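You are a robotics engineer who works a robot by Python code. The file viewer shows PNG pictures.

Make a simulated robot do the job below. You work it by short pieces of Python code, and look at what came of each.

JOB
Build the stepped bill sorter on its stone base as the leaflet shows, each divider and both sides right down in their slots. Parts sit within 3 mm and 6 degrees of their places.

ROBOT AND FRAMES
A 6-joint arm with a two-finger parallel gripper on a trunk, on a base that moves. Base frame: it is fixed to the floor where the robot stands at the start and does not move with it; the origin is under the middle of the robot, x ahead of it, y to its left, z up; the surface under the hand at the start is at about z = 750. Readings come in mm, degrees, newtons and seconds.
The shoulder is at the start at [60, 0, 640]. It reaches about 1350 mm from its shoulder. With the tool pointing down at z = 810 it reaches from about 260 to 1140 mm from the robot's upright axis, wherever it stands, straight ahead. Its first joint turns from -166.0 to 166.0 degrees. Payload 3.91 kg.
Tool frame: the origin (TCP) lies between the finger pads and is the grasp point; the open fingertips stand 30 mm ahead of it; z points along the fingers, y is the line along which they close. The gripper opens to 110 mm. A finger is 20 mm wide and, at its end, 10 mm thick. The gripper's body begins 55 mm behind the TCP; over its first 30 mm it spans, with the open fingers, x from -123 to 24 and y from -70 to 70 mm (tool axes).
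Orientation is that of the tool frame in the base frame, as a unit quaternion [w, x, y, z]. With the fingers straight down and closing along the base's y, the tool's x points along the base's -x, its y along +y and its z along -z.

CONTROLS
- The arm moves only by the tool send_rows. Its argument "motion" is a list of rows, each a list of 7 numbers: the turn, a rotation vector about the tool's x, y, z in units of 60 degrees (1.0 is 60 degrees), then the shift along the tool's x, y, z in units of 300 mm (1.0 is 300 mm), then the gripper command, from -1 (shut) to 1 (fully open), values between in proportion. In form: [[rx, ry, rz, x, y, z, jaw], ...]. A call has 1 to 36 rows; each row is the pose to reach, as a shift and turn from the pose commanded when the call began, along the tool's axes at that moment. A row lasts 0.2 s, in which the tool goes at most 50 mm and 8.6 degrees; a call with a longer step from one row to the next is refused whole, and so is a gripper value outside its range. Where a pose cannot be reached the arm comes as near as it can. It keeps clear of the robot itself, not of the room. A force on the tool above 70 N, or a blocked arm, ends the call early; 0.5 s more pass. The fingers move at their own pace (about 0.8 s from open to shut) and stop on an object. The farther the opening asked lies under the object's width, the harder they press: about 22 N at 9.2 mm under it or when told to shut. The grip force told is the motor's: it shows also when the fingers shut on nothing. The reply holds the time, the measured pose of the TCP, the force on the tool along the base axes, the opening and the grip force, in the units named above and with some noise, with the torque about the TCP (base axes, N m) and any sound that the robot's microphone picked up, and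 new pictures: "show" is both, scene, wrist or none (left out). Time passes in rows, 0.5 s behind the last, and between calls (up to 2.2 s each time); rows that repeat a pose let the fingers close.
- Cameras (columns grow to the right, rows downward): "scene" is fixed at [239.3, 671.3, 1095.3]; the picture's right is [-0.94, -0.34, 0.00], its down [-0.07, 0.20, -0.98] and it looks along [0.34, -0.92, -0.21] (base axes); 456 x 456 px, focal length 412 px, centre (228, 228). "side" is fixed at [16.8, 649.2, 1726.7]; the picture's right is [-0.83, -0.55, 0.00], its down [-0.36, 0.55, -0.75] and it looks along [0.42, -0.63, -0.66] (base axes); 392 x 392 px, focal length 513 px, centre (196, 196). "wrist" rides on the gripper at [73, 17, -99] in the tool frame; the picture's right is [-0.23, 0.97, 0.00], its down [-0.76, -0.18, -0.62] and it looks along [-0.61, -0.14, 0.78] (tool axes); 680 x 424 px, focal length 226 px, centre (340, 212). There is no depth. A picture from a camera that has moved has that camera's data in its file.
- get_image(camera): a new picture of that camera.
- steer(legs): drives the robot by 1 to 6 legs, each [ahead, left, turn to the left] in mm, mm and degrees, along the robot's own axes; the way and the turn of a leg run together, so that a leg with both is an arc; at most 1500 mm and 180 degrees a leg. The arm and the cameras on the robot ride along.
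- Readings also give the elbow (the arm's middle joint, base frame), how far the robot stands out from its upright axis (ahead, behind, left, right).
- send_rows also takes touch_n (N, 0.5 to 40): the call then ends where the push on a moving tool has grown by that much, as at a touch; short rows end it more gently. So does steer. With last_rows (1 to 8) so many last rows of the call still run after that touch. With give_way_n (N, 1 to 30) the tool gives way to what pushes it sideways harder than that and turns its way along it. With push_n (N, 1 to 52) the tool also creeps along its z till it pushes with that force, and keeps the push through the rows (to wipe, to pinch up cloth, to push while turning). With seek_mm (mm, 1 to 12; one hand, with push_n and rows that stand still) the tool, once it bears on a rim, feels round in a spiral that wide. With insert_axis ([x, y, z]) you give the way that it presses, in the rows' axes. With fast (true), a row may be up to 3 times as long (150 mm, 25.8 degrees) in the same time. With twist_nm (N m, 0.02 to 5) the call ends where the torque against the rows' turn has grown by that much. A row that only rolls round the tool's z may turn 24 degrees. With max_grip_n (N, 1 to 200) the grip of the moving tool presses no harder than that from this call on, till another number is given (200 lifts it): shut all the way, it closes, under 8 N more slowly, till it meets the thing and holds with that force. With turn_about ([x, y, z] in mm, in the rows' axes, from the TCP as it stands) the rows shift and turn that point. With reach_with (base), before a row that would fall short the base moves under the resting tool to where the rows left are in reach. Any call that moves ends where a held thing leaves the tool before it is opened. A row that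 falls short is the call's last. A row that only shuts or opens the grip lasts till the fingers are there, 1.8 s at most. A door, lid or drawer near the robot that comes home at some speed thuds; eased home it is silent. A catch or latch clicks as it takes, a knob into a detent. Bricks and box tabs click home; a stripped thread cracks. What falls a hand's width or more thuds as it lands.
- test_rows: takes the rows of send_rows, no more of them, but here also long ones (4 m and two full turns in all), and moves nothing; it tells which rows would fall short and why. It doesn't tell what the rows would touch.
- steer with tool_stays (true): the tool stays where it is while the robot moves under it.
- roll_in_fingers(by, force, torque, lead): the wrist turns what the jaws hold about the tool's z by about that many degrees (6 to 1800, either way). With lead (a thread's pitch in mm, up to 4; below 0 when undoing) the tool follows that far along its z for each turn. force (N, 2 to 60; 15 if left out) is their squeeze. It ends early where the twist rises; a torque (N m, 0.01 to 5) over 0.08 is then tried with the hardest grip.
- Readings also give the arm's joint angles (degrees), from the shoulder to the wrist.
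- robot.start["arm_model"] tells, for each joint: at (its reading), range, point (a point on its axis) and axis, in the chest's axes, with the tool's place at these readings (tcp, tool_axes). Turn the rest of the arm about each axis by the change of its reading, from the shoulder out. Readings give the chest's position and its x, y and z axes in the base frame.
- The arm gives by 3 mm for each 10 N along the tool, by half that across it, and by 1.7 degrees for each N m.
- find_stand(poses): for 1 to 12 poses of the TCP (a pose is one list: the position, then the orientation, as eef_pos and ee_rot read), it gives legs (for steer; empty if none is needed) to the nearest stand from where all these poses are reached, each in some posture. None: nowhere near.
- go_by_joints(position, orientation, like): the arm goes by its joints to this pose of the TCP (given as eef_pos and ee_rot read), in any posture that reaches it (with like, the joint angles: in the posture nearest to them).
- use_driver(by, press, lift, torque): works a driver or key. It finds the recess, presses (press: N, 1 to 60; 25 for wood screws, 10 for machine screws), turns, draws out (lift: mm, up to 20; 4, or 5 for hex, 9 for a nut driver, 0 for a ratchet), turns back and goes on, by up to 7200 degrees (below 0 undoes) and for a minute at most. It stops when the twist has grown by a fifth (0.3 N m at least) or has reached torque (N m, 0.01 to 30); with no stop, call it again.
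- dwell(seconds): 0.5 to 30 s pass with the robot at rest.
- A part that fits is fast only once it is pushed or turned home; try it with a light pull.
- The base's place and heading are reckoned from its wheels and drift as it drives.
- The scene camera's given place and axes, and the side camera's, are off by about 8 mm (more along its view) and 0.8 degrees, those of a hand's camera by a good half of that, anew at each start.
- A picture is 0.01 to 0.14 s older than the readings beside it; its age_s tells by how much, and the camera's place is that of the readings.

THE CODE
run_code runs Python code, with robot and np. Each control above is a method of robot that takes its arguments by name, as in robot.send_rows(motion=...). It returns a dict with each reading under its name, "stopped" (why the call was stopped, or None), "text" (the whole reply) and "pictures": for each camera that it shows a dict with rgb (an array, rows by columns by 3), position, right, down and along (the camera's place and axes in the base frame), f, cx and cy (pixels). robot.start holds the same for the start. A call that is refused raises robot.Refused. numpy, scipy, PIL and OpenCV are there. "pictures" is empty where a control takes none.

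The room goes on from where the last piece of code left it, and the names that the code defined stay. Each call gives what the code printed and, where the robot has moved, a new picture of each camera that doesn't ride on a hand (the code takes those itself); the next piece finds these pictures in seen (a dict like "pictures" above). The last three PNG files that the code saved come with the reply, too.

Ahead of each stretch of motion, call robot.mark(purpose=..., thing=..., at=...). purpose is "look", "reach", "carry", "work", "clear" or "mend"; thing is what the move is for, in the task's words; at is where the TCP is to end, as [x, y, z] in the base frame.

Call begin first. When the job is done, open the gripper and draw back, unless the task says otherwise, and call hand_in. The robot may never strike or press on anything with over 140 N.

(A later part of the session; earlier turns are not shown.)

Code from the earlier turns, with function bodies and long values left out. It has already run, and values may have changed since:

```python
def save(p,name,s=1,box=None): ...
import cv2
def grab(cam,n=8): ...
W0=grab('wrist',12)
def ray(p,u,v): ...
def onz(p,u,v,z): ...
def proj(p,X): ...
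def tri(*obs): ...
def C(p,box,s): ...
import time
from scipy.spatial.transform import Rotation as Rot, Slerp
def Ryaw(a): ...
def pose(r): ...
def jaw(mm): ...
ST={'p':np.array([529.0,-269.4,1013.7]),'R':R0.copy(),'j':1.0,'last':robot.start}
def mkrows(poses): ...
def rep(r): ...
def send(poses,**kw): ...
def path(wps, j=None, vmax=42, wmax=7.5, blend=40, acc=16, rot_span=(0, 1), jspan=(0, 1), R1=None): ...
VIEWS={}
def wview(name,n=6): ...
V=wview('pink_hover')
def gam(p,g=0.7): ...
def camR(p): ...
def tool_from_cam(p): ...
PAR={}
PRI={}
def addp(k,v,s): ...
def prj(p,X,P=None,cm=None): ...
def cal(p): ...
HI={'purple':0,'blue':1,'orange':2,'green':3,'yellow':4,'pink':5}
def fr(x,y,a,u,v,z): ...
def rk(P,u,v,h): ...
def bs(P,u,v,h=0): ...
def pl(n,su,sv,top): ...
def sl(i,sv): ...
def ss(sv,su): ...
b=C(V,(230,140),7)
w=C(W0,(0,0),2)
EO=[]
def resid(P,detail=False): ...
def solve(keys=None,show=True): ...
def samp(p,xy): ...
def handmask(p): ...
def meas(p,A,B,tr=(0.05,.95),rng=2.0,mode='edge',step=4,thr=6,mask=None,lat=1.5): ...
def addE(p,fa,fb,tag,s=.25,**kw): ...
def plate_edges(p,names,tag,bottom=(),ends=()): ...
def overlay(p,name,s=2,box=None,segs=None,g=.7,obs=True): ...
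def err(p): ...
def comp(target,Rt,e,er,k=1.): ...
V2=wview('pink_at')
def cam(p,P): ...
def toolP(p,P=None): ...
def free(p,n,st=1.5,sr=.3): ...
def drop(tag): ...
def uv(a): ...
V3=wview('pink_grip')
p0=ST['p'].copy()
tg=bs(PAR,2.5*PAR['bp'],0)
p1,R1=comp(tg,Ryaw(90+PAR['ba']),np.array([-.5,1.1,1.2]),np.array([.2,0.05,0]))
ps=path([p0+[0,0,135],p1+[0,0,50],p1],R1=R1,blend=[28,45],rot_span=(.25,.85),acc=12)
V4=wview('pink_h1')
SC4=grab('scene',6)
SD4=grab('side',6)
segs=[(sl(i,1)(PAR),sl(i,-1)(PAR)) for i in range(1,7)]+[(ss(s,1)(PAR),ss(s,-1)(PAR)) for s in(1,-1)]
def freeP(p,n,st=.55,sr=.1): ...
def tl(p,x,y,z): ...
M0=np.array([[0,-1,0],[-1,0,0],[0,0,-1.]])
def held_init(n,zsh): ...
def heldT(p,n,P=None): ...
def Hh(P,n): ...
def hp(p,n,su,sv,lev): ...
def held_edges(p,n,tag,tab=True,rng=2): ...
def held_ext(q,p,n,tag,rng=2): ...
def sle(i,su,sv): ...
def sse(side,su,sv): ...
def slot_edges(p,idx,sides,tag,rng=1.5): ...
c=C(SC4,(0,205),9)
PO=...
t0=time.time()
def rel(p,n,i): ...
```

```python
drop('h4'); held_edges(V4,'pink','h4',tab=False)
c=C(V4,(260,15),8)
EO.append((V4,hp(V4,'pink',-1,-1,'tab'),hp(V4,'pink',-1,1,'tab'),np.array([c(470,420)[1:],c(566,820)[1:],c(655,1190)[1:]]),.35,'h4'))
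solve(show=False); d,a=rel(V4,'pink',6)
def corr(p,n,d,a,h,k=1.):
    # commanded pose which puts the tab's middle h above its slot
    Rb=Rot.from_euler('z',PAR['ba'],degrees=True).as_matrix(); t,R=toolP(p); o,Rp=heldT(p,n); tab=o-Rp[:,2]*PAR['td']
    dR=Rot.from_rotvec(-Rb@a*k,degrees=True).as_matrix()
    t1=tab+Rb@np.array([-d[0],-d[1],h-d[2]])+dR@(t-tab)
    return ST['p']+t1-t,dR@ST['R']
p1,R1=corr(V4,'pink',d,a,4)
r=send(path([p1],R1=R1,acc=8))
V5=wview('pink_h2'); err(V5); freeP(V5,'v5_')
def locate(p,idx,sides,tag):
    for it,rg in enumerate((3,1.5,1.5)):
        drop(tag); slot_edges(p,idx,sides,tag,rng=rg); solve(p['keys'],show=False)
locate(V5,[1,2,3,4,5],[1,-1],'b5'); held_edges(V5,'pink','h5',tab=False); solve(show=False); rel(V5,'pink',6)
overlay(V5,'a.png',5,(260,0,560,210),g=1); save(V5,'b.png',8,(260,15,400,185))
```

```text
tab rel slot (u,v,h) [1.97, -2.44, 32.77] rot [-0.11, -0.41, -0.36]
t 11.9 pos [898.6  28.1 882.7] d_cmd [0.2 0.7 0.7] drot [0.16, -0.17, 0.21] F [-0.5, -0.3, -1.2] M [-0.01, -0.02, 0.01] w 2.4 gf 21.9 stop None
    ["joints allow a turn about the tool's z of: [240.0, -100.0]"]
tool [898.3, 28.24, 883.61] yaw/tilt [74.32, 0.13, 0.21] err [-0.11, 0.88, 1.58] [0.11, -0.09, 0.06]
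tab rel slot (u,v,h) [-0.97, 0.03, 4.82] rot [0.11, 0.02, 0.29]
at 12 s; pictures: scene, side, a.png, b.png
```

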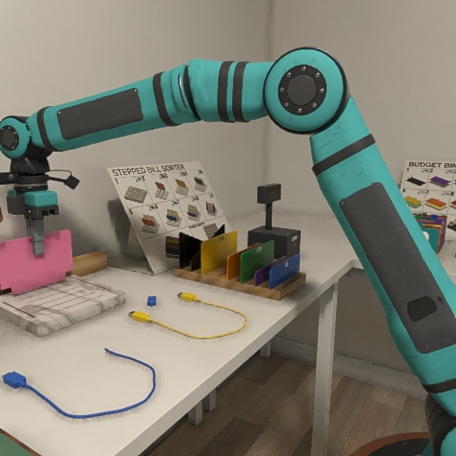

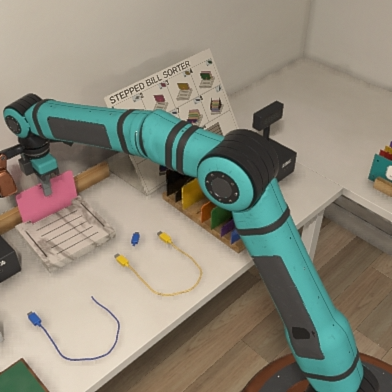

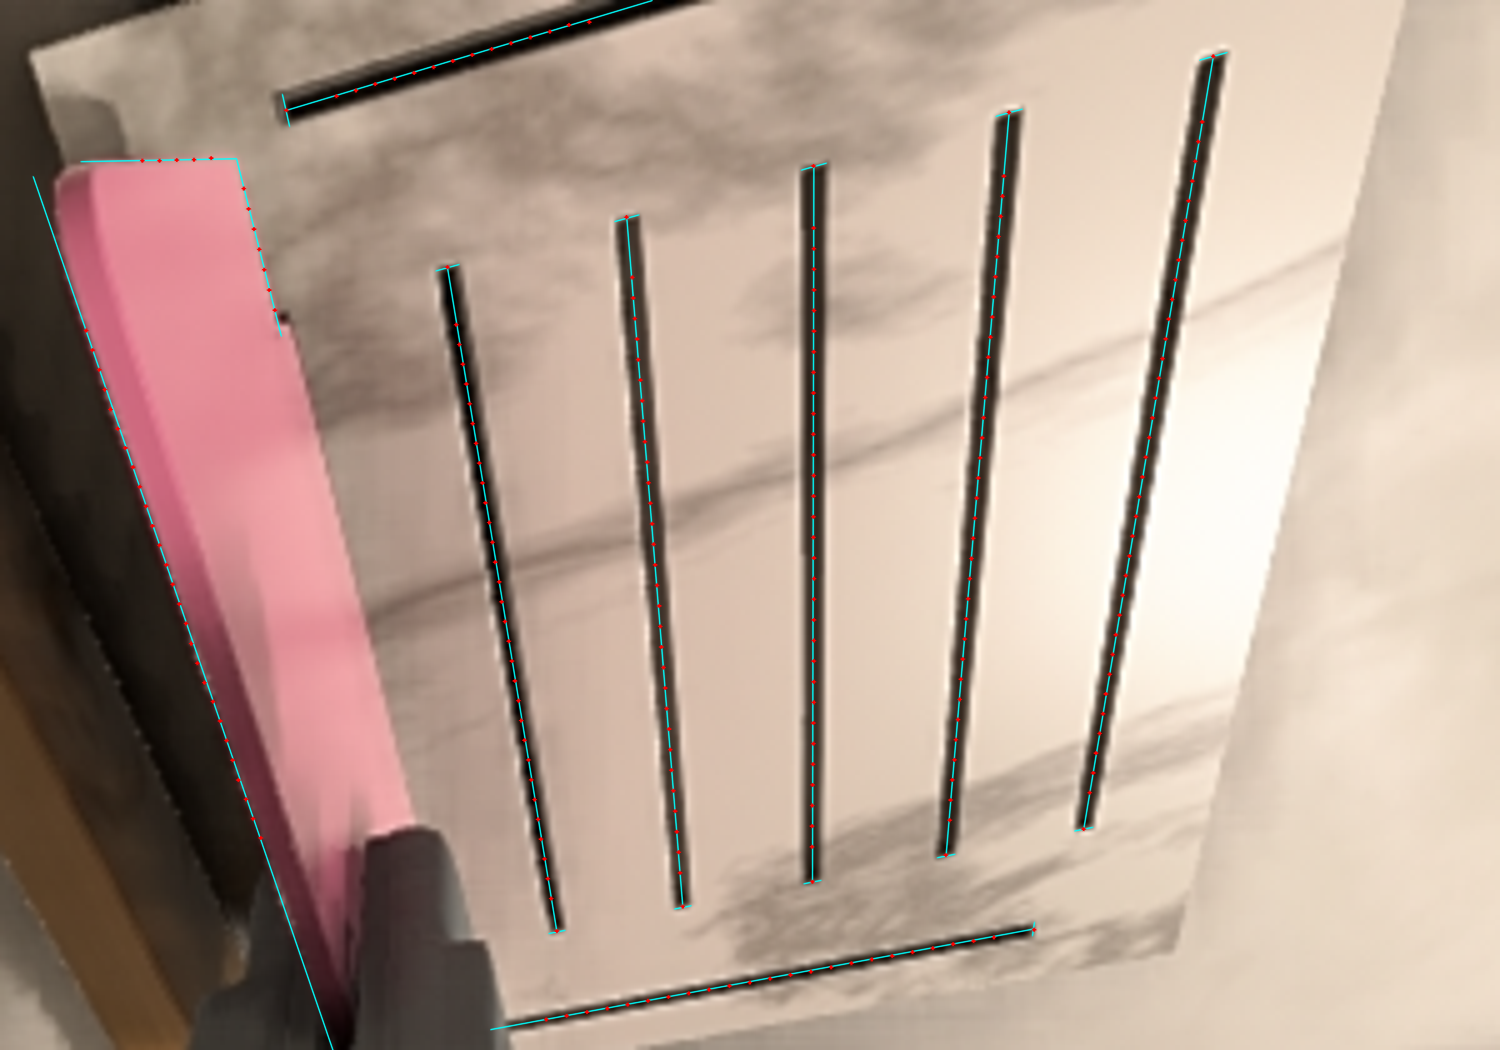

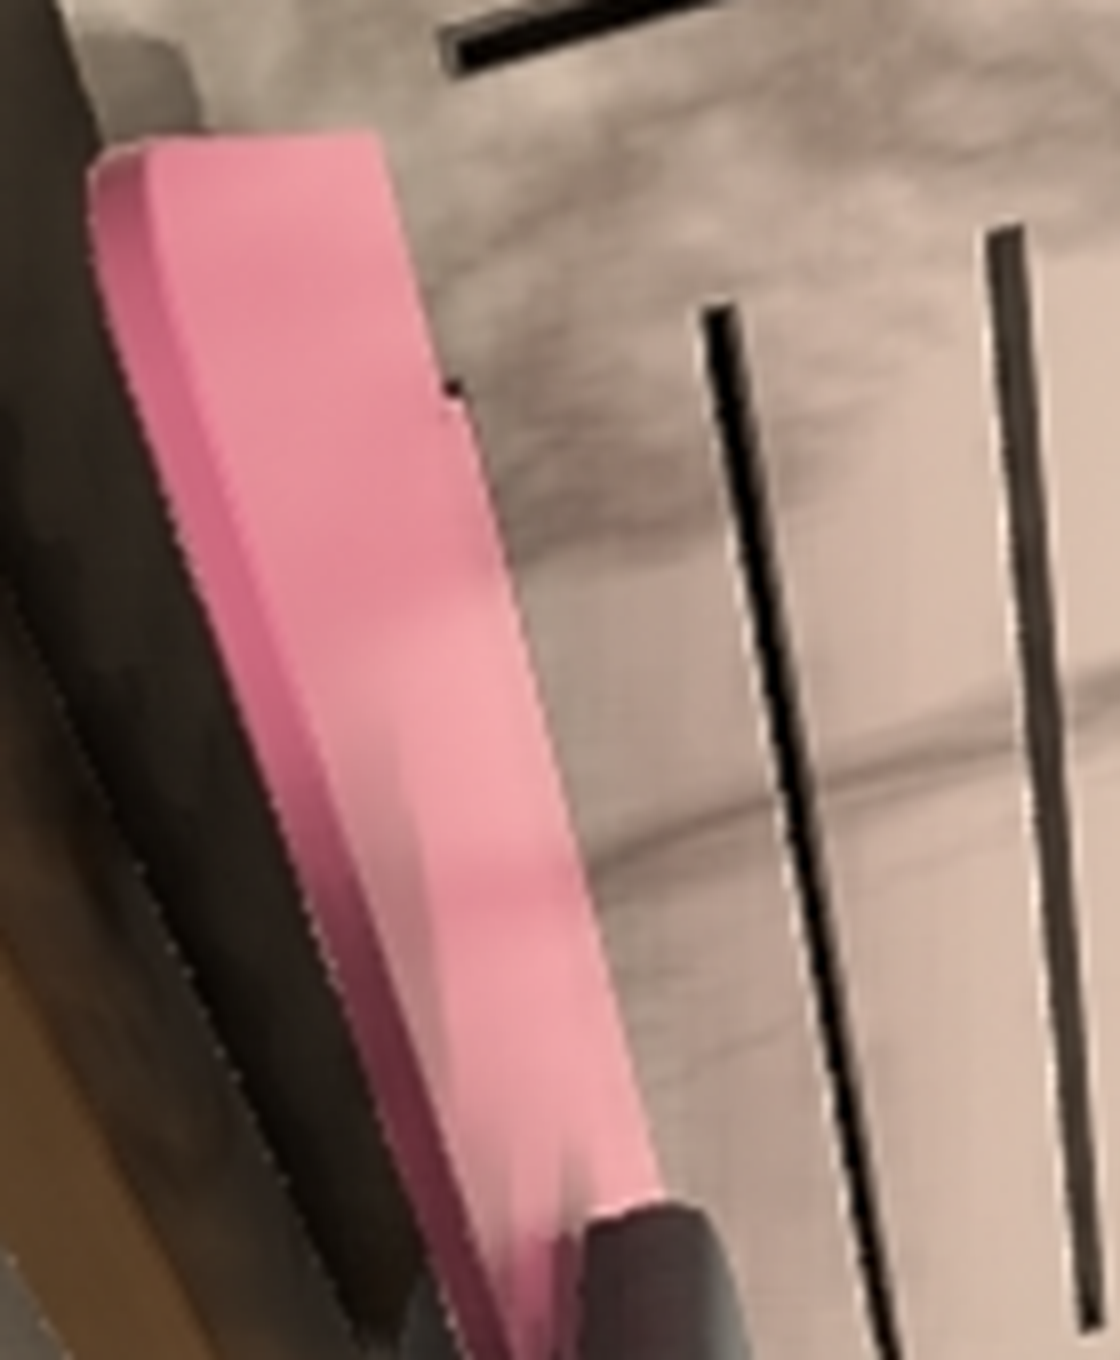

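```python
drop('h4'); drop('h5'); drop('h3'); held_edges(V5,'pink','h5',tab=True)
# V3: the plate still stood in the rack, so only its height and lengthwise place count
addE(V3,hp(V3,'pink',-1,-1,'sh'),hp(V3,'pink',-1,-1,'top'),'h3',tr=(.2,.8),s=.15,step=3)
solve(); d,a=rel(V5,'pink',6)
def eres(tag):
    rs=resid(PAR,True)[len(PO):]
    for e,x in zip(EO,rs):
        if e[5]==tag: print(np.round(x*e[4],2).tolist())
eres('h5')
segs=[(sle(6,-1,-1)(PAR),sle(6,-1,1)(PAR)),(sle(6,-1,-1)(PAR),sle(6,1,-1)(PAR))]
overlay(V5,'a.png',24,(295,45,345,95),g=1,segs=segs)
# slot width
for i in (2,3,4,5):
    o=[]
    for su in(1,-1):
        px=meas(V5,sle(i,su,-1)(PAR),sle(i,su,1)(PAR),rng=1.2); q=cal(V5)
        o.append(np.mean([(onz(q,*x,PAR['bz'])-bs(PAR,(i-3.5)*PAR['bp'],0))@uv(PAR['ba'])[0] for x in px]))
    print(i,np.round(o,2).tolist())
```

```text
rms 0.39 wtx=3.783±0.28  wrx=-0.137±0.07  wty=-2.399±0.55  wry=0.153±0.07  wtz=-1.493±0.95  wrz=0.310±0.08  wf=0.000±0.00  wk=0.000±0.00  sctx=2.270±3.68  scrx=0.133±0.21  scty=5.880±3.74  scry=-0.123±0.21  sctz=0.873±2.28  scrz=-0.349±0.13  scf=0.000±0.00  sck=-0.000±0.00  sdtx=3.796±5.95  sdrx=-0.270±0.23  sdty=-0.371±5.47  sdry=-0.210±0.25  sdtz=-3.863±3.33  sdrz=0.081±0.10  sdf=-0.001±0.00  sdk=0.000±0.00  rx=566.383±0.37  ry=-257.042±0.45  ra=-12.341±0.09  rp=35.978±0.08  rz=770.164±1.02  pw=158.925±0.35  pt=3.239±0.07  h0=35.259±0.33  dh=11.947±0.05  bx=834.518±0.46  by=47.373±0.59  ba=-16.096±0.11  bz=774.045±1.01  bp=27.024±0.07  bl=120.982±0.30  sy=83.357±0.21  sl=119.576±0.38  sw=3.600±1.00  v2_tx=1.068±0.30  v2_ty=0.345±0.33  v2_tz=-1.011±0.33  v2_rx=0.027±0.08  v2_ry=-0.108±0.07  v2_rz=-0.036±0.06  v0_tx=-0.504±0.42  v0_ty=-0.147±0.45  v0_tz=0.210±0.38  v0_rx=-0.052±0.08  v0_ry=0.123±0.09  v0_rz=0.022±0.06  v1_tx=0.054±0.30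  v1_ty=-0.233±0.36  v1_tz=-0.601±0.33  v1_rx=0.038±0.09  v1_ry=-0.098±0.08  v1_rz=-0.092±0.06  v3_tx=0.471±0.30  v3_ty=-0.245±0.33  v3_tz=0.528±0.34  v3_rx=-0.009±0.08  v3_ry=-0.157±0.07  v3_rz=0.270±0.07  v4_tx=-0.199±0.39  v4_ty=-0.247±0.40  v4_tz=0.414±0.40  v4_rx=0.012±0.08  v4_ry=0.023±0.08  v4_rz=0.076±0.07  tl=119.194±0.76  td=17.003±0.42  so=-0.648±0.13  pink_hx=-0.650±0.47  pink_hy=-0.024±0.14  pink_hz=87.049±1.02  pink_hrx=0.212±0.09  pink_hry=-0.011±0.10  pink_hrz=-0.022±0.09  v5_tx=0.178±0.39  v5_ty=-0.102±0.40  v5_tz=-0.610±0.39  v5_rx=0.001±0.08  v5_ry=0.021±0.09  v5_rz=0.013±0.08
tab rel slot (u,v,h) [-1.16, 0.01, 4.91] rot [0.07, 0.05, 0.45]
[-0.37, -0.29, -0.27, -0.01, 0.2, 0.1, -0.1, -0.26, -0.26, -0.16, -0.09, -0.16, -0.17, -0.08, -0.05, -0.04, 0.3, 0.42, 0.36, -0.01, -0.1, -0.05, 0.12, 0.33, 0.14, 0.08, -0.11]
[-0.01, 0.05, 0.02, -0.01, 0.04, 0.09, -0.01]
[0.12, -0.1, -0.1, -0.13, -0.04]
[0.11, 0.03, -0.02, 0.03, 0.14, 0.13, 0.11, 0.11, 0.07, 0.05, 0.0, 0.09, -0.09, -0.08, -0.09, -0.02, -0.09, -0.07, -0.08, -0.0, -0.15, -0.03, -0.13]
2 [1.83, -1.87]
3 [1.78, -1.85]
4 [1.77, -1.9]
5 [1.5, -1.45]
at 12 s; pictures: a.png
```

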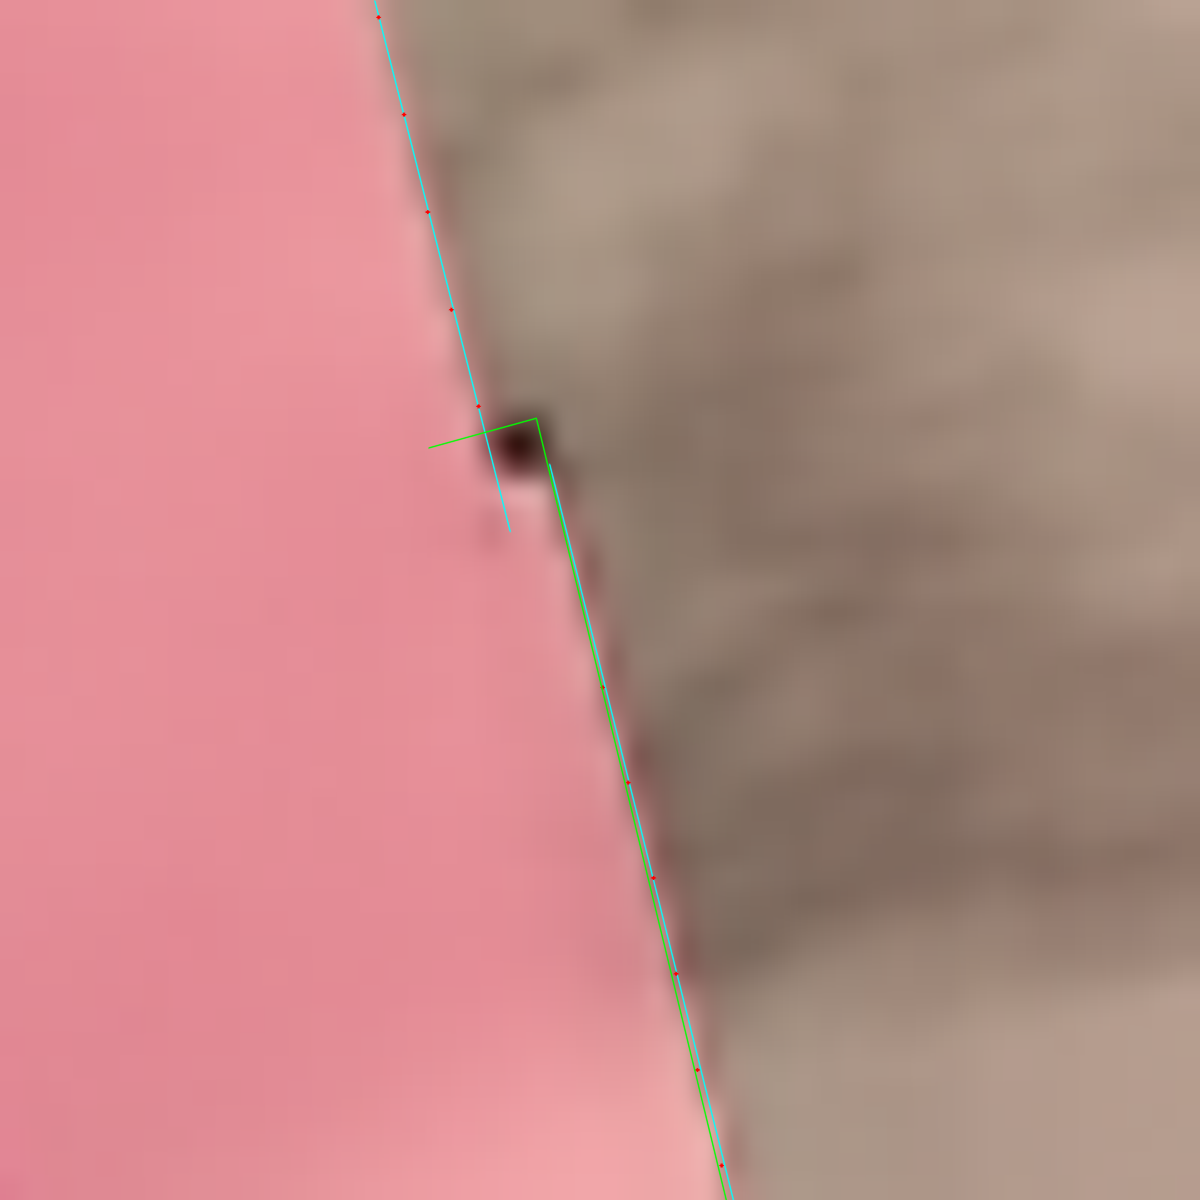

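```python
g=grab('wrist',6); print(g['position'],V5['position'],np.abs(g['rgbf']/g['rgbf'].mean()-V5['rgbf']/V5['rgbf'].mean()).max()*128)
p1,R1=corr(V5,'pink',d,a,1.8)
r=send(path([p1],R1=R1,acc=3))
V6=wview('pink_h3'); err(V6); freeP(V6,'v6_')
locate(V6,[1,2,3,4,5],[1,-1],'b6'); d,a=rel(V6,'pink',6)
segs=[(sle(6,-1,-1)(PAR),sle(6,-1,1)(PAR)),(sle(6,-1,-1)(PAR),sle(6,1,-1)(PAR))]
save(V6,'b.png',8,(260,15,400,185)); print(r['joint angles'],V5['r']['joint angles'])
```

```text
[862.7 -37.6 982.9] [862.7 -37.6 982.9] 9.051627229292706
t 12.9 pos [899.8  27.7 881.1] d_cmd [0.3 0.5 2.2] drot [0.17, -0.05, 0.02] F [0.9, 0.3, -0.5] M [0.02, -0.04, 0.02] w 2.4 gf 22.2 stop None
    ["joints allow a turn about the tool's z of: [240.0, -100.0]"]
tool [898.44, 29.27, 880.06] yaw/tilt [73.84, 0.2, 0.28] err [-1.03, 2.1, 1.13] [0.26, -0.0, 0.03]
tab rel slot (u,v,h) [-0.43, 0.13, 1.87] rot [0.04, 0.1, -0.08]
[-1.9, 24.8, 0.0, 77.3, 0.2, 77.9, -72.0] [-1.9, 24.6, 0.0, 77.2, 0.2, 78.1, -72.5]
at 13 s; pictures: scene, side, b.png
```

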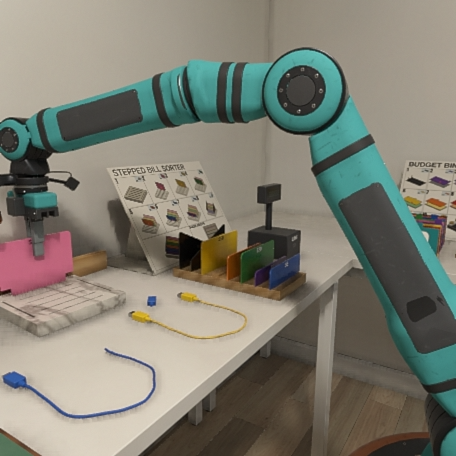

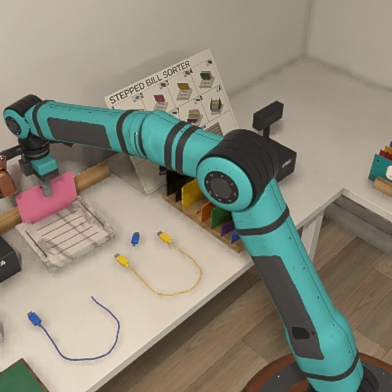

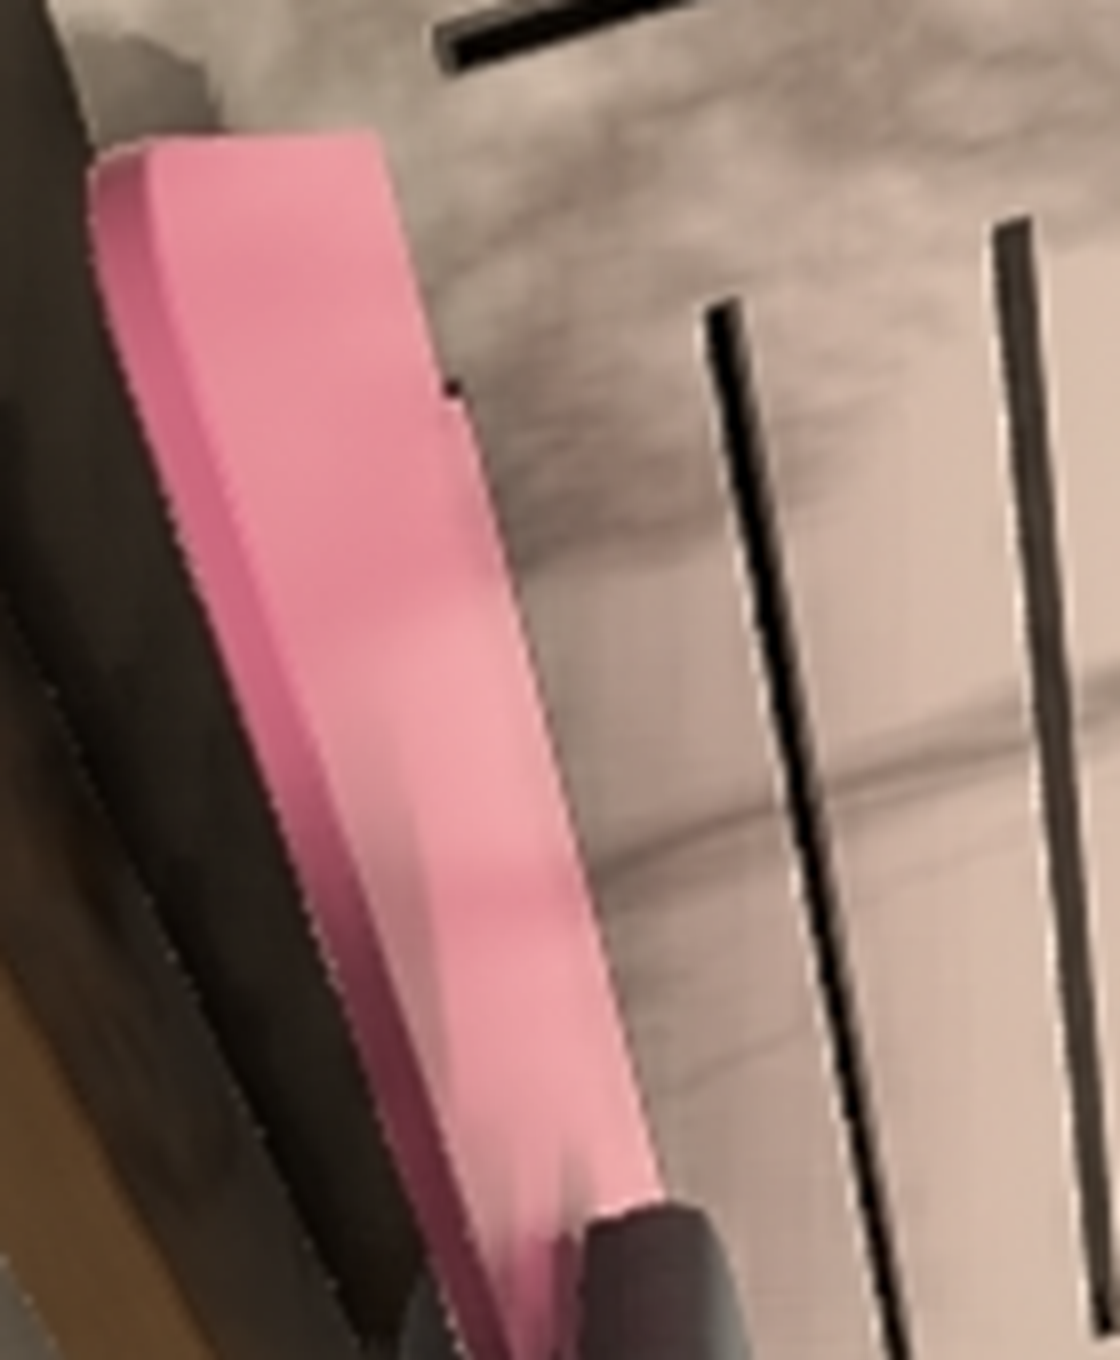

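```python
def insert(p,n,d,a,touch=6,extra=2.5,k=1.):
    p1,R1=corr(p,n,d,a,min(d[2]-.3,1.2),k); h=min(d[2]-.3,1.2); j=ST['j']
    zs=[0,-1.2,-2.7,-5]+list(np.linspace(-5,-(h+PAR['td']+extra),5)[1:])
    return send([(p1+[0,0,z],R1,j) for z in zs],touch_n=touch)
r=insert(V6,'pink',d,a*[0,0,1])
V7=wview('pink_in'); err(V7); freeP(V7,'v7_')
locate(V7,[1,2,3,4,5],[1,-1],'b7'); d,a=rel(V7,'pink',6)
save(V7,'a.png',5,(240,0,560,220)); S=grab('scene',4); save(S,'b.png',8,(0,215,135,345))
```

```text
t 14.8 pos [898.3  27.7 860.2] d_cmd [-1.6  0.8  2.6] drot [0.24, -0.14, 0.01] F [0.9, -0.7, 3.5] M [0.12, -0.12, -0.01] w 2.4 gf 22.0 stop None
    ["joints allow a turn about the tool's z of: [240.0, -100.0]"]
tool [899.68, 27.04, 860.56] yaw/tilt [73.82, 0.08, 0.03] err [-0.17, 0.1, 3.02] [0.13, -0.25, -0.07]
tab rel slot (u,v,h) [-0.22, -0.13, -16.4] rot [0.11, 0.02, -0.09]
at 15 s; pictures: scene, side, a.png, b.png
```

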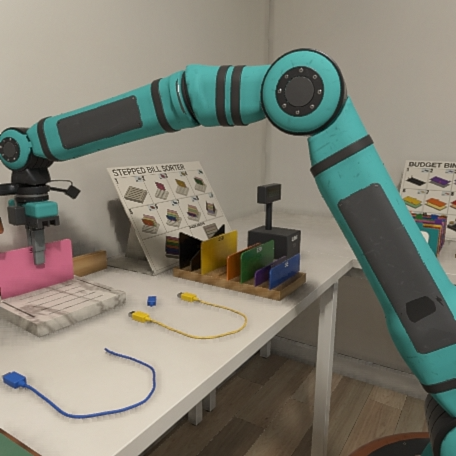

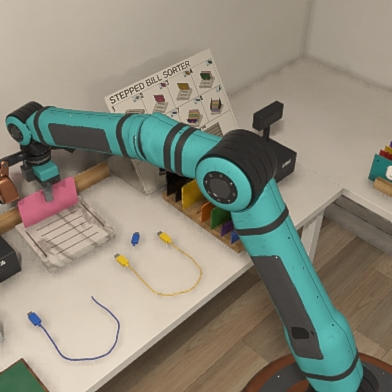

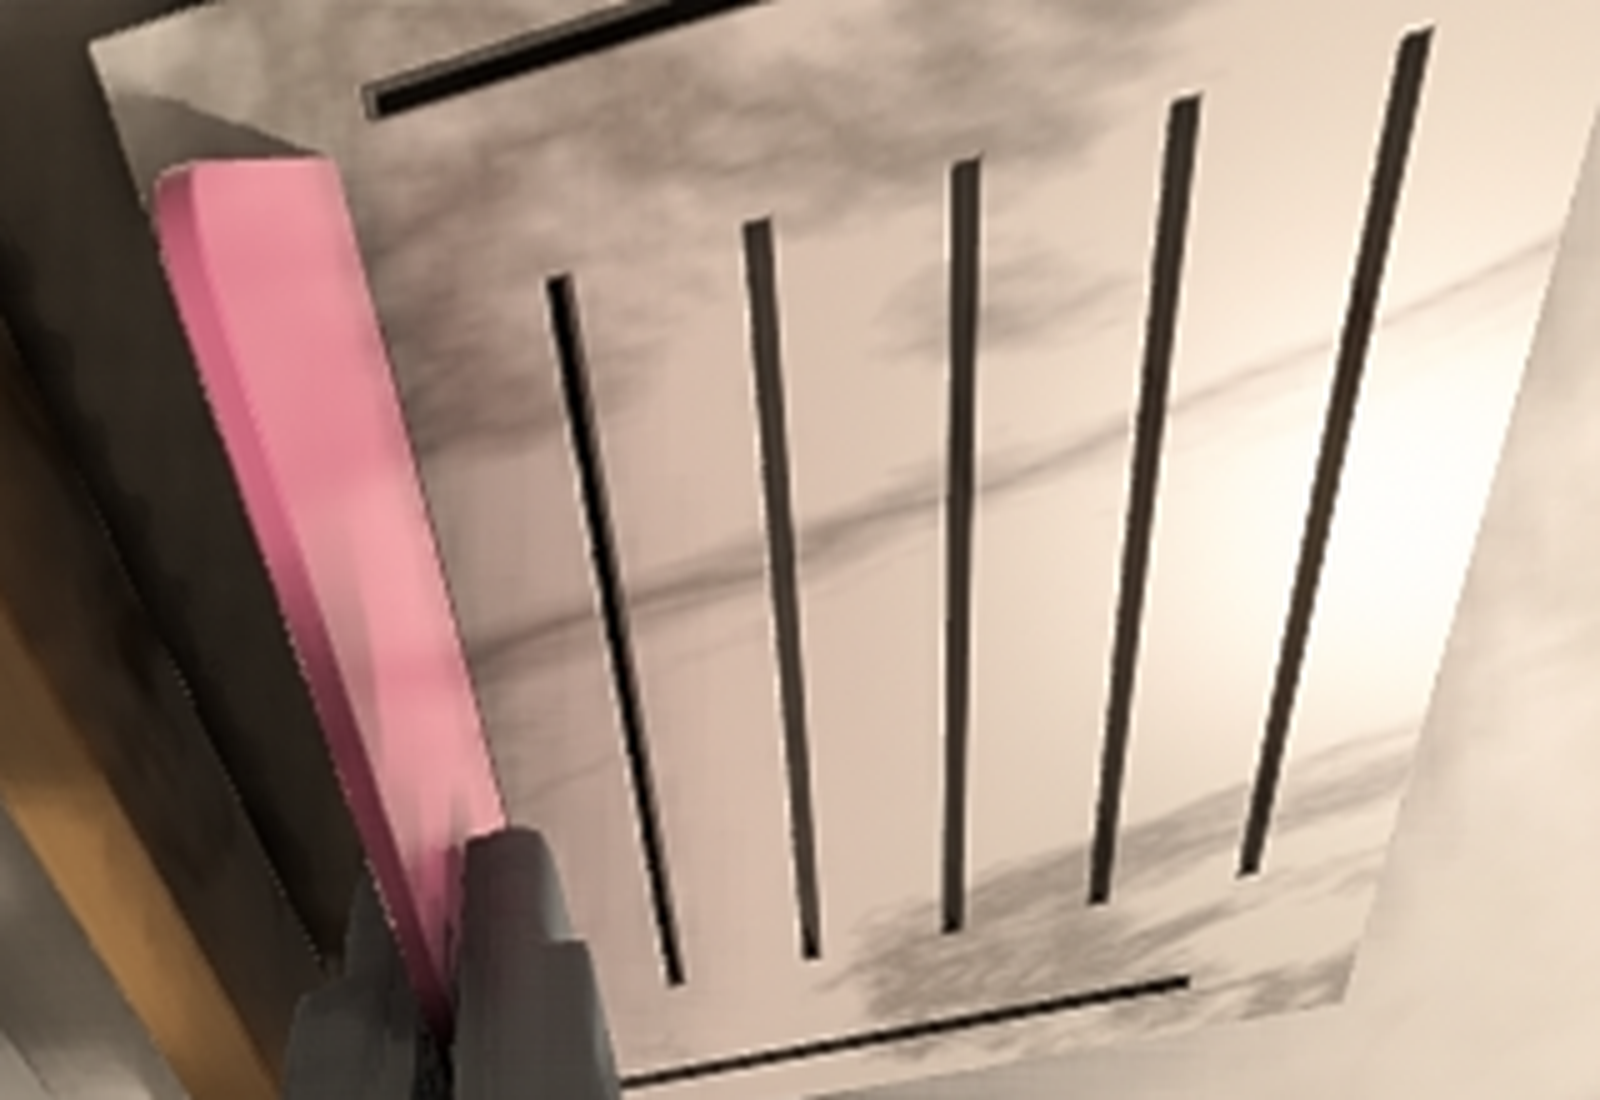

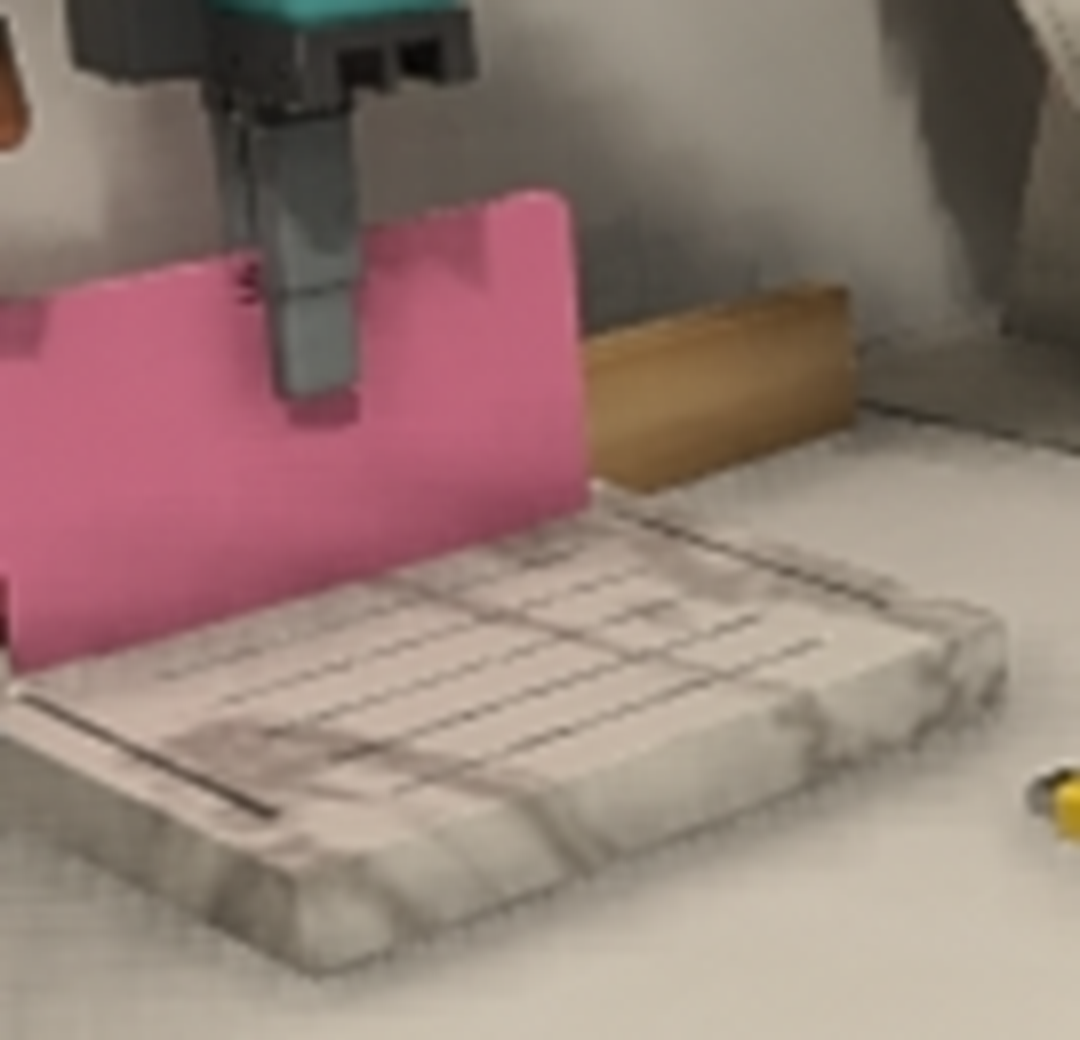

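```python
robot.mark(purpose='work',thing='pink $100 divider',at=list(toolP(V7)[0]))
p1=ST['p']+[0,0,-3.5]
r=send([(ST['p']+[0,0,-2],ST['R'],-1),(p1,ST['R'],-1)])
V8=wview('pink_press'); freeP(V8,'v8_')
locate(V8,[1,2,3,4,5],[1,-1],'b8'); d,a=rel(V8,'pink',6)
held_edges(V8,'pink','h8',tab=False); eres('h8'); drop('h8')
```

```text
t 15.4 pos [898.5  27.7 860.1] d_cmd [-1.4  0.8  6. ] drot [0.24, -0.14, 0.01] F [0.4, -1.2, 13.5] M [-0.09, -0.02, 0.02] w 2.4 gf 21.8 stop None
    ["joints allow a turn about the tool's z of: [240.0, -100.0]"]
tab rel slot (u,v,h) [-0.1, -0.2, -17.2] rot [0.1, -0.0, -0.1]
[-0.37, -0.29, -0.3, -0.06, 0.21, 0.09, 0.0, -0.28, -0.27, -0.19, -0.13, -0.2, -0.14, -0.15, -0.16, -0.03, 0.21, 0.39, 0.29, 0.36, -0.11, 0.02, 0.05, 0.28, 0.31, 0.22, -0.02]
[0.02, 0.0, 0.03, 0.01, -0.0, 0.06, 0.05]
[-0.03, 0.03, -0.0, 0.05, 0.1]
at 15 s; pictures: scene, side
```

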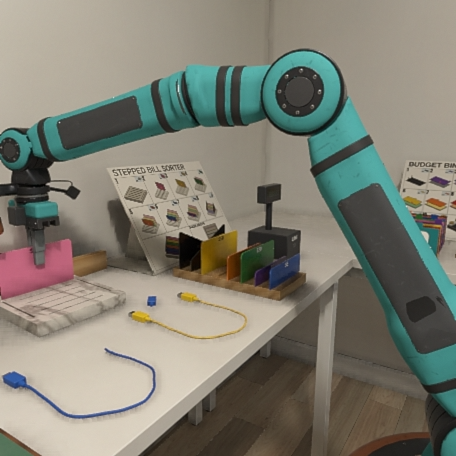

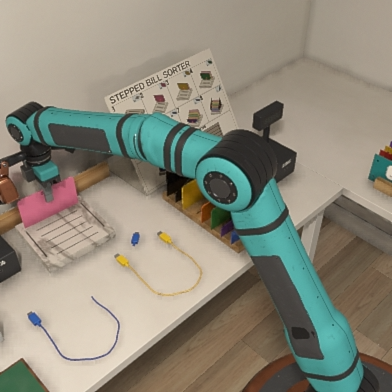

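```python
p1=ST['p']+[0,0,5.2]
r=send([(ST['p']+[0,0,3],ST['R'],-1),(p1,ST['R'],-1)])
V9=wview('pink_pull'); freeP(V9,'v9_')
locate(V9,[1,2,3,4,5],[1,-1],'b9'); d,a=rel(V9,'pink',6)
```

```text
t 16.0 pos [899.7  27.1 862. ] d_cmd [-0.1  0.2  2.8] drot [0.26, 0.02, -0.06] F [-0.3, -1.2, 4.8] M [0.0, 0.01, -0.03] w 2.4 gf 21.6 stop None
    ["joints allow a turn about the tool's z of: [240.0, -100.0]"]
tab rel slot (u,v,h) [-0.03, -0.19, -17.01] rot [0.11, 0.14, -0.09]
at 16 s; pictures: scene, side
```

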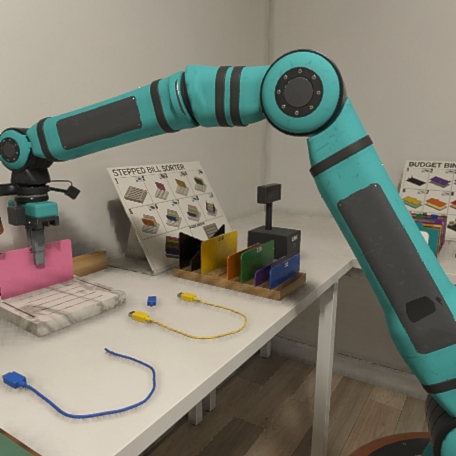

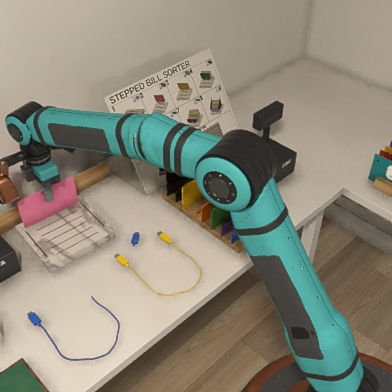

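```python
p1=ST['p']+[0,0,2.8]
r=send([(p1,ST['R'],-1)])
V10=wview('pink_pull2'); freeP(V10,'v10_')
locate(V10,[1,2,3,4,5],[1,-1],'b10'); d,a=rel(V10,'pink',6)
```

```text
t 16.6 pos [898.   27.7 862.2] d_cmd [-1.9  0.8  0.1] drot [0.26, 0.02, -0.06] F [-0.5, 0.2, -0.6] M [0.0, 0.03, 0.04] w 2.4 gf 22.0 stop None
    ["joints allow a turn about the tool's z of: [240.0, -100.0]"]
tab rel slot (u,v,h) [-0.01, -0.09, -16.86] rot [0.09, 0.13, -0.09]
at 17 s; pictures: scene, side
```

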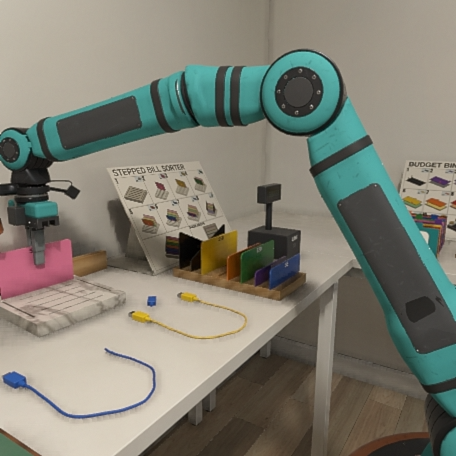

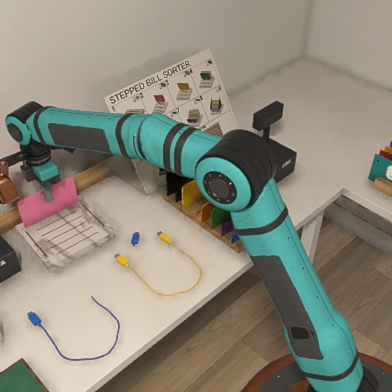

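```python
solve(show=False)
GLOB=[k for k in PAR if not k.startswith('v') and '_h' not in k]
print({k:round(PAR[k],2) for k in GLOB if not k.startswith(('sc','sd'))})
def terr(p):
    t,R=toolP(p); e=t-p['cp']; er=Rot.from_matrix(R@p['cR'].T).as_rotvec(degrees=True); return e,er
for n_,p in VIEWS.items(): e,er=terr(p); print(n_,e.round(2).tolist(),er.round(2).tolist())
ALL_EO=list(EO); ALL_PO=list(PO); EO.clear(); PO.clear()
ER=terr(V2)
def release(name,wd=12):
    robot.mark(purpose='clear',thing=name,at=list(ST['p']+[0,0,70]))
    return send([(ST['p'],ST['R'],jaw(wd))])
def reach(n,name,dep,ztrav,ztrav2=None):
    tg=pl(n,0,0,1)(PAR)-[0,0,dep]; p1,R1=comp(tg,Ryaw(90+PAR['ra']),*ER); p0=ST['p'].copy()
    robot.mark(purpose='reach',thing=name,at=list(tg))
    ps=path([[p0[0],p0[1],ztrav],[p1[0],p1[1],ztrav2 or ztrav],p1],R1=R1,j=jaw(22),blend=28,rot_span=(.25,.75),jspan=(.4,.7),acc=12)
    return send(ps)
release('pink $100 divider')
r=reach('yellow','yellow $50 divider',8,940,935)
def at_rack(n,names,tag):
    p=wview(tag); freeP(p,tag+'_',.8,.15)
    for it in range(3):
        EO.clear(); plate_edges(p,names,tag,bottom=[n],ends=names); solve(p['keys'],show=False)
    t,R=toolP(p); Rr=Rot.from_euler('z',PAR['ra'],degrees=True).as_matrix()
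    d=Rr.T@(t-pl(n,0,0,1)(PAR)); a=Rot.from_matrix(Rr.T@R@M0).as_rotvec(degrees=True)
    print('tool rel plate top',d.round(2).tolist(),a.round(2).tolist(),'rms',np.sqrt(np.mean(resid(PAR)**2)).round(2),'err',[x.round(2).tolist() for x in terr(p)])
    overlay(p,'a.png',2.5,(100,0,680,280)); return p,d,a
p,d,a=at_rack('yellow',['yellow','orange','green','blue'],'y0')
```

```text
{'wtx': np.float64(3.34), 'wrx': np.float64(-0.07), 'wty': np.float64(-2.21), 'wry': np.float64(0.27), 'wtz': np.float64(-0.99), 'wrz': np.float64(0.4), 'wf': np.float64(0.0), 'wk': np.float64(-0.0), 'rx': np.float64(566.57), 'ry': np.float64(-256.96), 'ra': np.float64(-12.34), 'rp': np.float64(35.94), 'rz': np.float64(770.09), 'pw': np.float64(158.75), 'pt': np.float64(3.23), 'h0': np.float64(35.38), 'dh': np.float64(11.9), 'bx': np.float64(834.28), 'by': np.float64(47.35), 'ba': np.float64(-16.09), 'bz': np.float64(774.3), 'bp': np.float64(27.05), 'bl': np.float64(120.96), 'sy': np.float64(83.19), 'sl': np.float64(119.59), 'sw': np.float64(3.6), 'tl': np.float64(119.1), 'td': np.float64(16.97), 'so': np.float64(-0.74)}
start [0.46, 0.32, -0.49] [-0.04, 0.19, -0.04]
pink_hover [0.58, 1.24, 1.24] [0.25, 0.11, -0.29]
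pink_at [-0.7, 1.32, 2.18] [0.24, -0.24, 0.07]
pink_grip [-1.21, 1.38, 1.54] [0.25, -0.23, 0.17]
pink_h1 [0.93, 0.54, 0.27] [-0.01, -0.0, -0.2]
pink_h2 [-0.13, 0.73, 1.16] [0.11, -0.05, 0.11]
pink_h3 [-0.39, 0.84, 1.23] [0.17, 0.02, 0.03]
pink_in [-0.89, 0.71, 4.38] [0.22, -0.09, -0.06]
pink_press [-0.83, 0.64, 7.09] [0.2, -0.11, -0.07]
pink_pull [-0.51, 0.55, 2.07] [0.25, 0.02, -0.06]
pink_pull2 [-0.48, 0.66, -0.59] [0.23, 0.02, -0.06]
t 17.1 pos [897.9  27.1 864.2] d_cmd [-1.9  0.2  2.1] drot [0.26, 0.02, -0.06] F [1.1, 0.5, 0.3] M [0.01, -0.01, -0.06] w 12.7 gf 0.0 stop None
    ['mean force: [-0.08, -0.32, -0.15]', "joints allow a turn about the tool's z of: [240.0, -100.0]"]
t 21.7 pos [ 600.6 -265.4  844.9] d_cmd [-1.8  0.6  2. ] drot [0.13, 0.26, -0.25] F [-0.2, 1.1, 0.6] M [0.0, -0.01, 0.0] w 20.2 gf 0.1 stop None
    ["joints allow a turn about the tool's z of: [270.0, -70.0]"]
tool rel plate top [-0.22, -1.39, -8.95] [-0.23, 0.17, -0.44] rms 0.37 err [[-1.22, 0.0, 1.23], [0.05, -0.03, -0.37]]
at 22 s; pictures: scene, side, a.png
```

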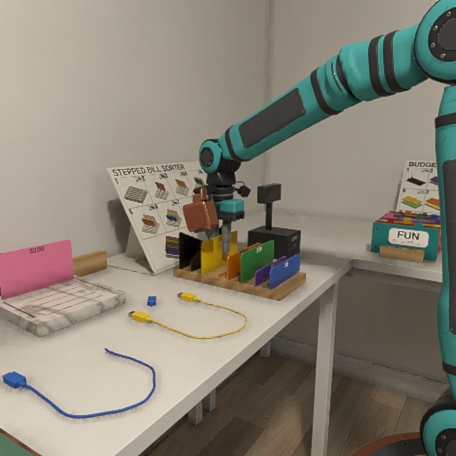

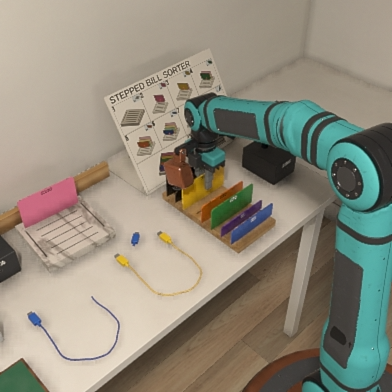

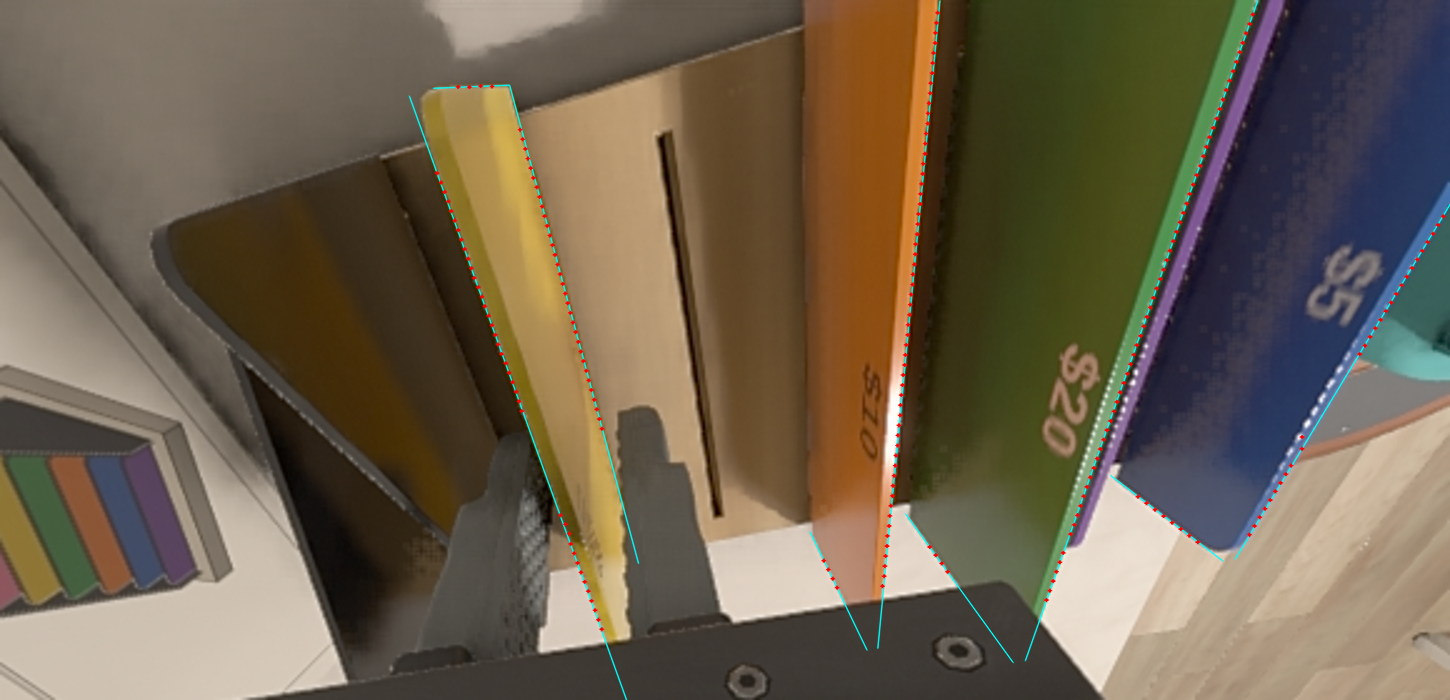

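```python
def grip(n,d,a):
    U,Vv=uv(PAR['ra']); p1=ST['p']-U*d[0]; R1=Rot.from_euler('z',-.6*a[2],degrees=True).as_matrix()@ST['R']
    r=send([(p1,R1,jaw(13)),(p1,R1,-1)])
    ks=[]
    for k,v,s in (('x',d[1],1.),('y',PAR['pink_hy'],.08),('z',Hh(PAR,n)+d[2],.3),('rx',PAR['pink_hrx'],.08),('ry',a[0]*-1,.15),('rz',PAR['pink_hrz'],.06)): addp(n+'_h'+k,v,s); ks.append(n+'_h'+k)
    p=wview(n+'_grip'); freeP(p,n+'g_')
    for it in range(2):
        EO.clear(); addE(p,hp(p,n,-1,-1,'sh'),hp(p,n,-1,-1,'top'),'g',tr=(.15,.75),s=.15,step=2,rng=3); solve([n+'_hx'],show=False)
    print({k:round(float(PAR[k]),2) for k in ks},'prior x',PRI[n+'_hx'])
    return r
EB=(np.array([.4,.65,.7]),np.array([.05,-.03,-.1]))
def carry(n,i,name,lift,h=7,app=50):
    Rb=Rot.from_euler('z',PAR['ba'],degrees=True).as_matrix()
    Rt=Rb@(cv2.Rodrigues(np.radians([PAR[n+'_hrx'],PAR[n+'_hry'],PAR[n+'_hrz']]))[0]@M0).T
    tg=bs(PAR,(i-3.5)*PAR['bp'],0)-Rt@np.array([PAR[n+'_hx'],PAR[n+'_hy'],PAR[n+'_hz']])
    robot.mark(purpose='carry',thing=name,at=list(tg))
    p1,R1=comp(tg+[0,0,PAR['td']+h],Rt,*EB); p0=ST['p'].copy()
    ps=path([p0+[0,0,lift],p1+[0,0,app],p1],R1=R1,blend=[28,35],rot_span=(.25,.75),acc=11)
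    return send(ps)
def at_base(n,i,tag,fit=True,sides=(1,-1),tab=True):
    p=wview(tag); freeP(p,tag+'_'); EO.clear()
    locate(p,list(range(1,i)),sides,'b')
    if fit:
        for it in range(2):
            drop('h'); held_edges(p,n,'h',tab=tab); solve([n+'_h'+k for k in('x','y','z','rx','ry','rz')],show=it==1)
        eres('h')
    d,a=rel(p,n,i); print('err',[x.round(2).tolist() for x in terr(p)])
    overlay(p,'a.png',4,(220,0,600,220),g=1); save(p,'b.png',8,(260,15,400,185)); return p,d,a
r=grip('yellow',d,a)
assert 1.5<r['grip_width']<4
r=carry('yellow',5,'yellow $50 divider',140,app=70)
p,d,a=at_base('yellow',5,'y1')
```

```text
t 22.3 pos [ 602.  -265.4  844.3] d_cmd [-0.6  0.6  1.4] drot [0.15, 0.42, -0.04] F [0.2, -0.3, 1.4] M [0.02, 0.02, -0.01] w 2.5 gf 22.3 stop None
    ["joints allow a turn about the tool's z of: [270.0, -60.0]"]
{'yellow_hx': -0.63, 'yellow_hy': -0.01, 'yellow_hz': 74.03, 'yellow_hrx': 0.07, 'yellow_hry': 0.23, 'yellow_hrz': -0.02} prior x -1.3934863269247006
t 27.1 pos [872.1  36.1 872.2] d_cmd [-0.6  1.6  0.6] drot [0.04, -0.15, 0.16] F [0.2, -0.1, -1.0] M [0.0, -0.01, 0.02] w 2.5 gf 21.7 stop None
    ["joints allow a turn about the tool's z of: [240.0, -100.0]"]
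rms 0.46 yellow_hx=-0.253±0.16  yellow_hy=-0.056±0.05  yellow_hz=73.939±0.28  yellow_hrx=0.039±0.04  yellow_hry=0.334±0.16  yellow_hrz=-0.034±0.05
[-0.32, -0.41, -0.29, -0.44, -0.35, -0.05, 0.09, -0.01, -0.21, -0.23, -0.2, -0.04, -0.03, -0.23, -0.09, -0.07, 0.18, 0.44, 0.37, 0.5, 0.07, 0.16, 0.36, 0.55, 0.43, 0.48, 0.11]
[0.03, 0.11, 0.06, 0.07, 0.11, 0.04, 0.01]
[0.6, -0.16, -0.05]
[-0.17, -0.19, -0.14, -0.15, -0.1, -0.09, -0.07, -0.07, -0.05, -0.09, -0.05, -0.07, -0.01, -0.01, -0.01, -0.01, 0.0, 0.04, 0.05, 0.04, 0.09, 0.09]
tab rel slot (u,v,h) [-0.08, -0.15, 6.35] rot [-0.13, -0.03, 0.27]
err [[0.28, 1.0, -0.04], [0.01, -0.08, 0.16]]
at 27 s; pictures: scene, side, a.png, b.png
```

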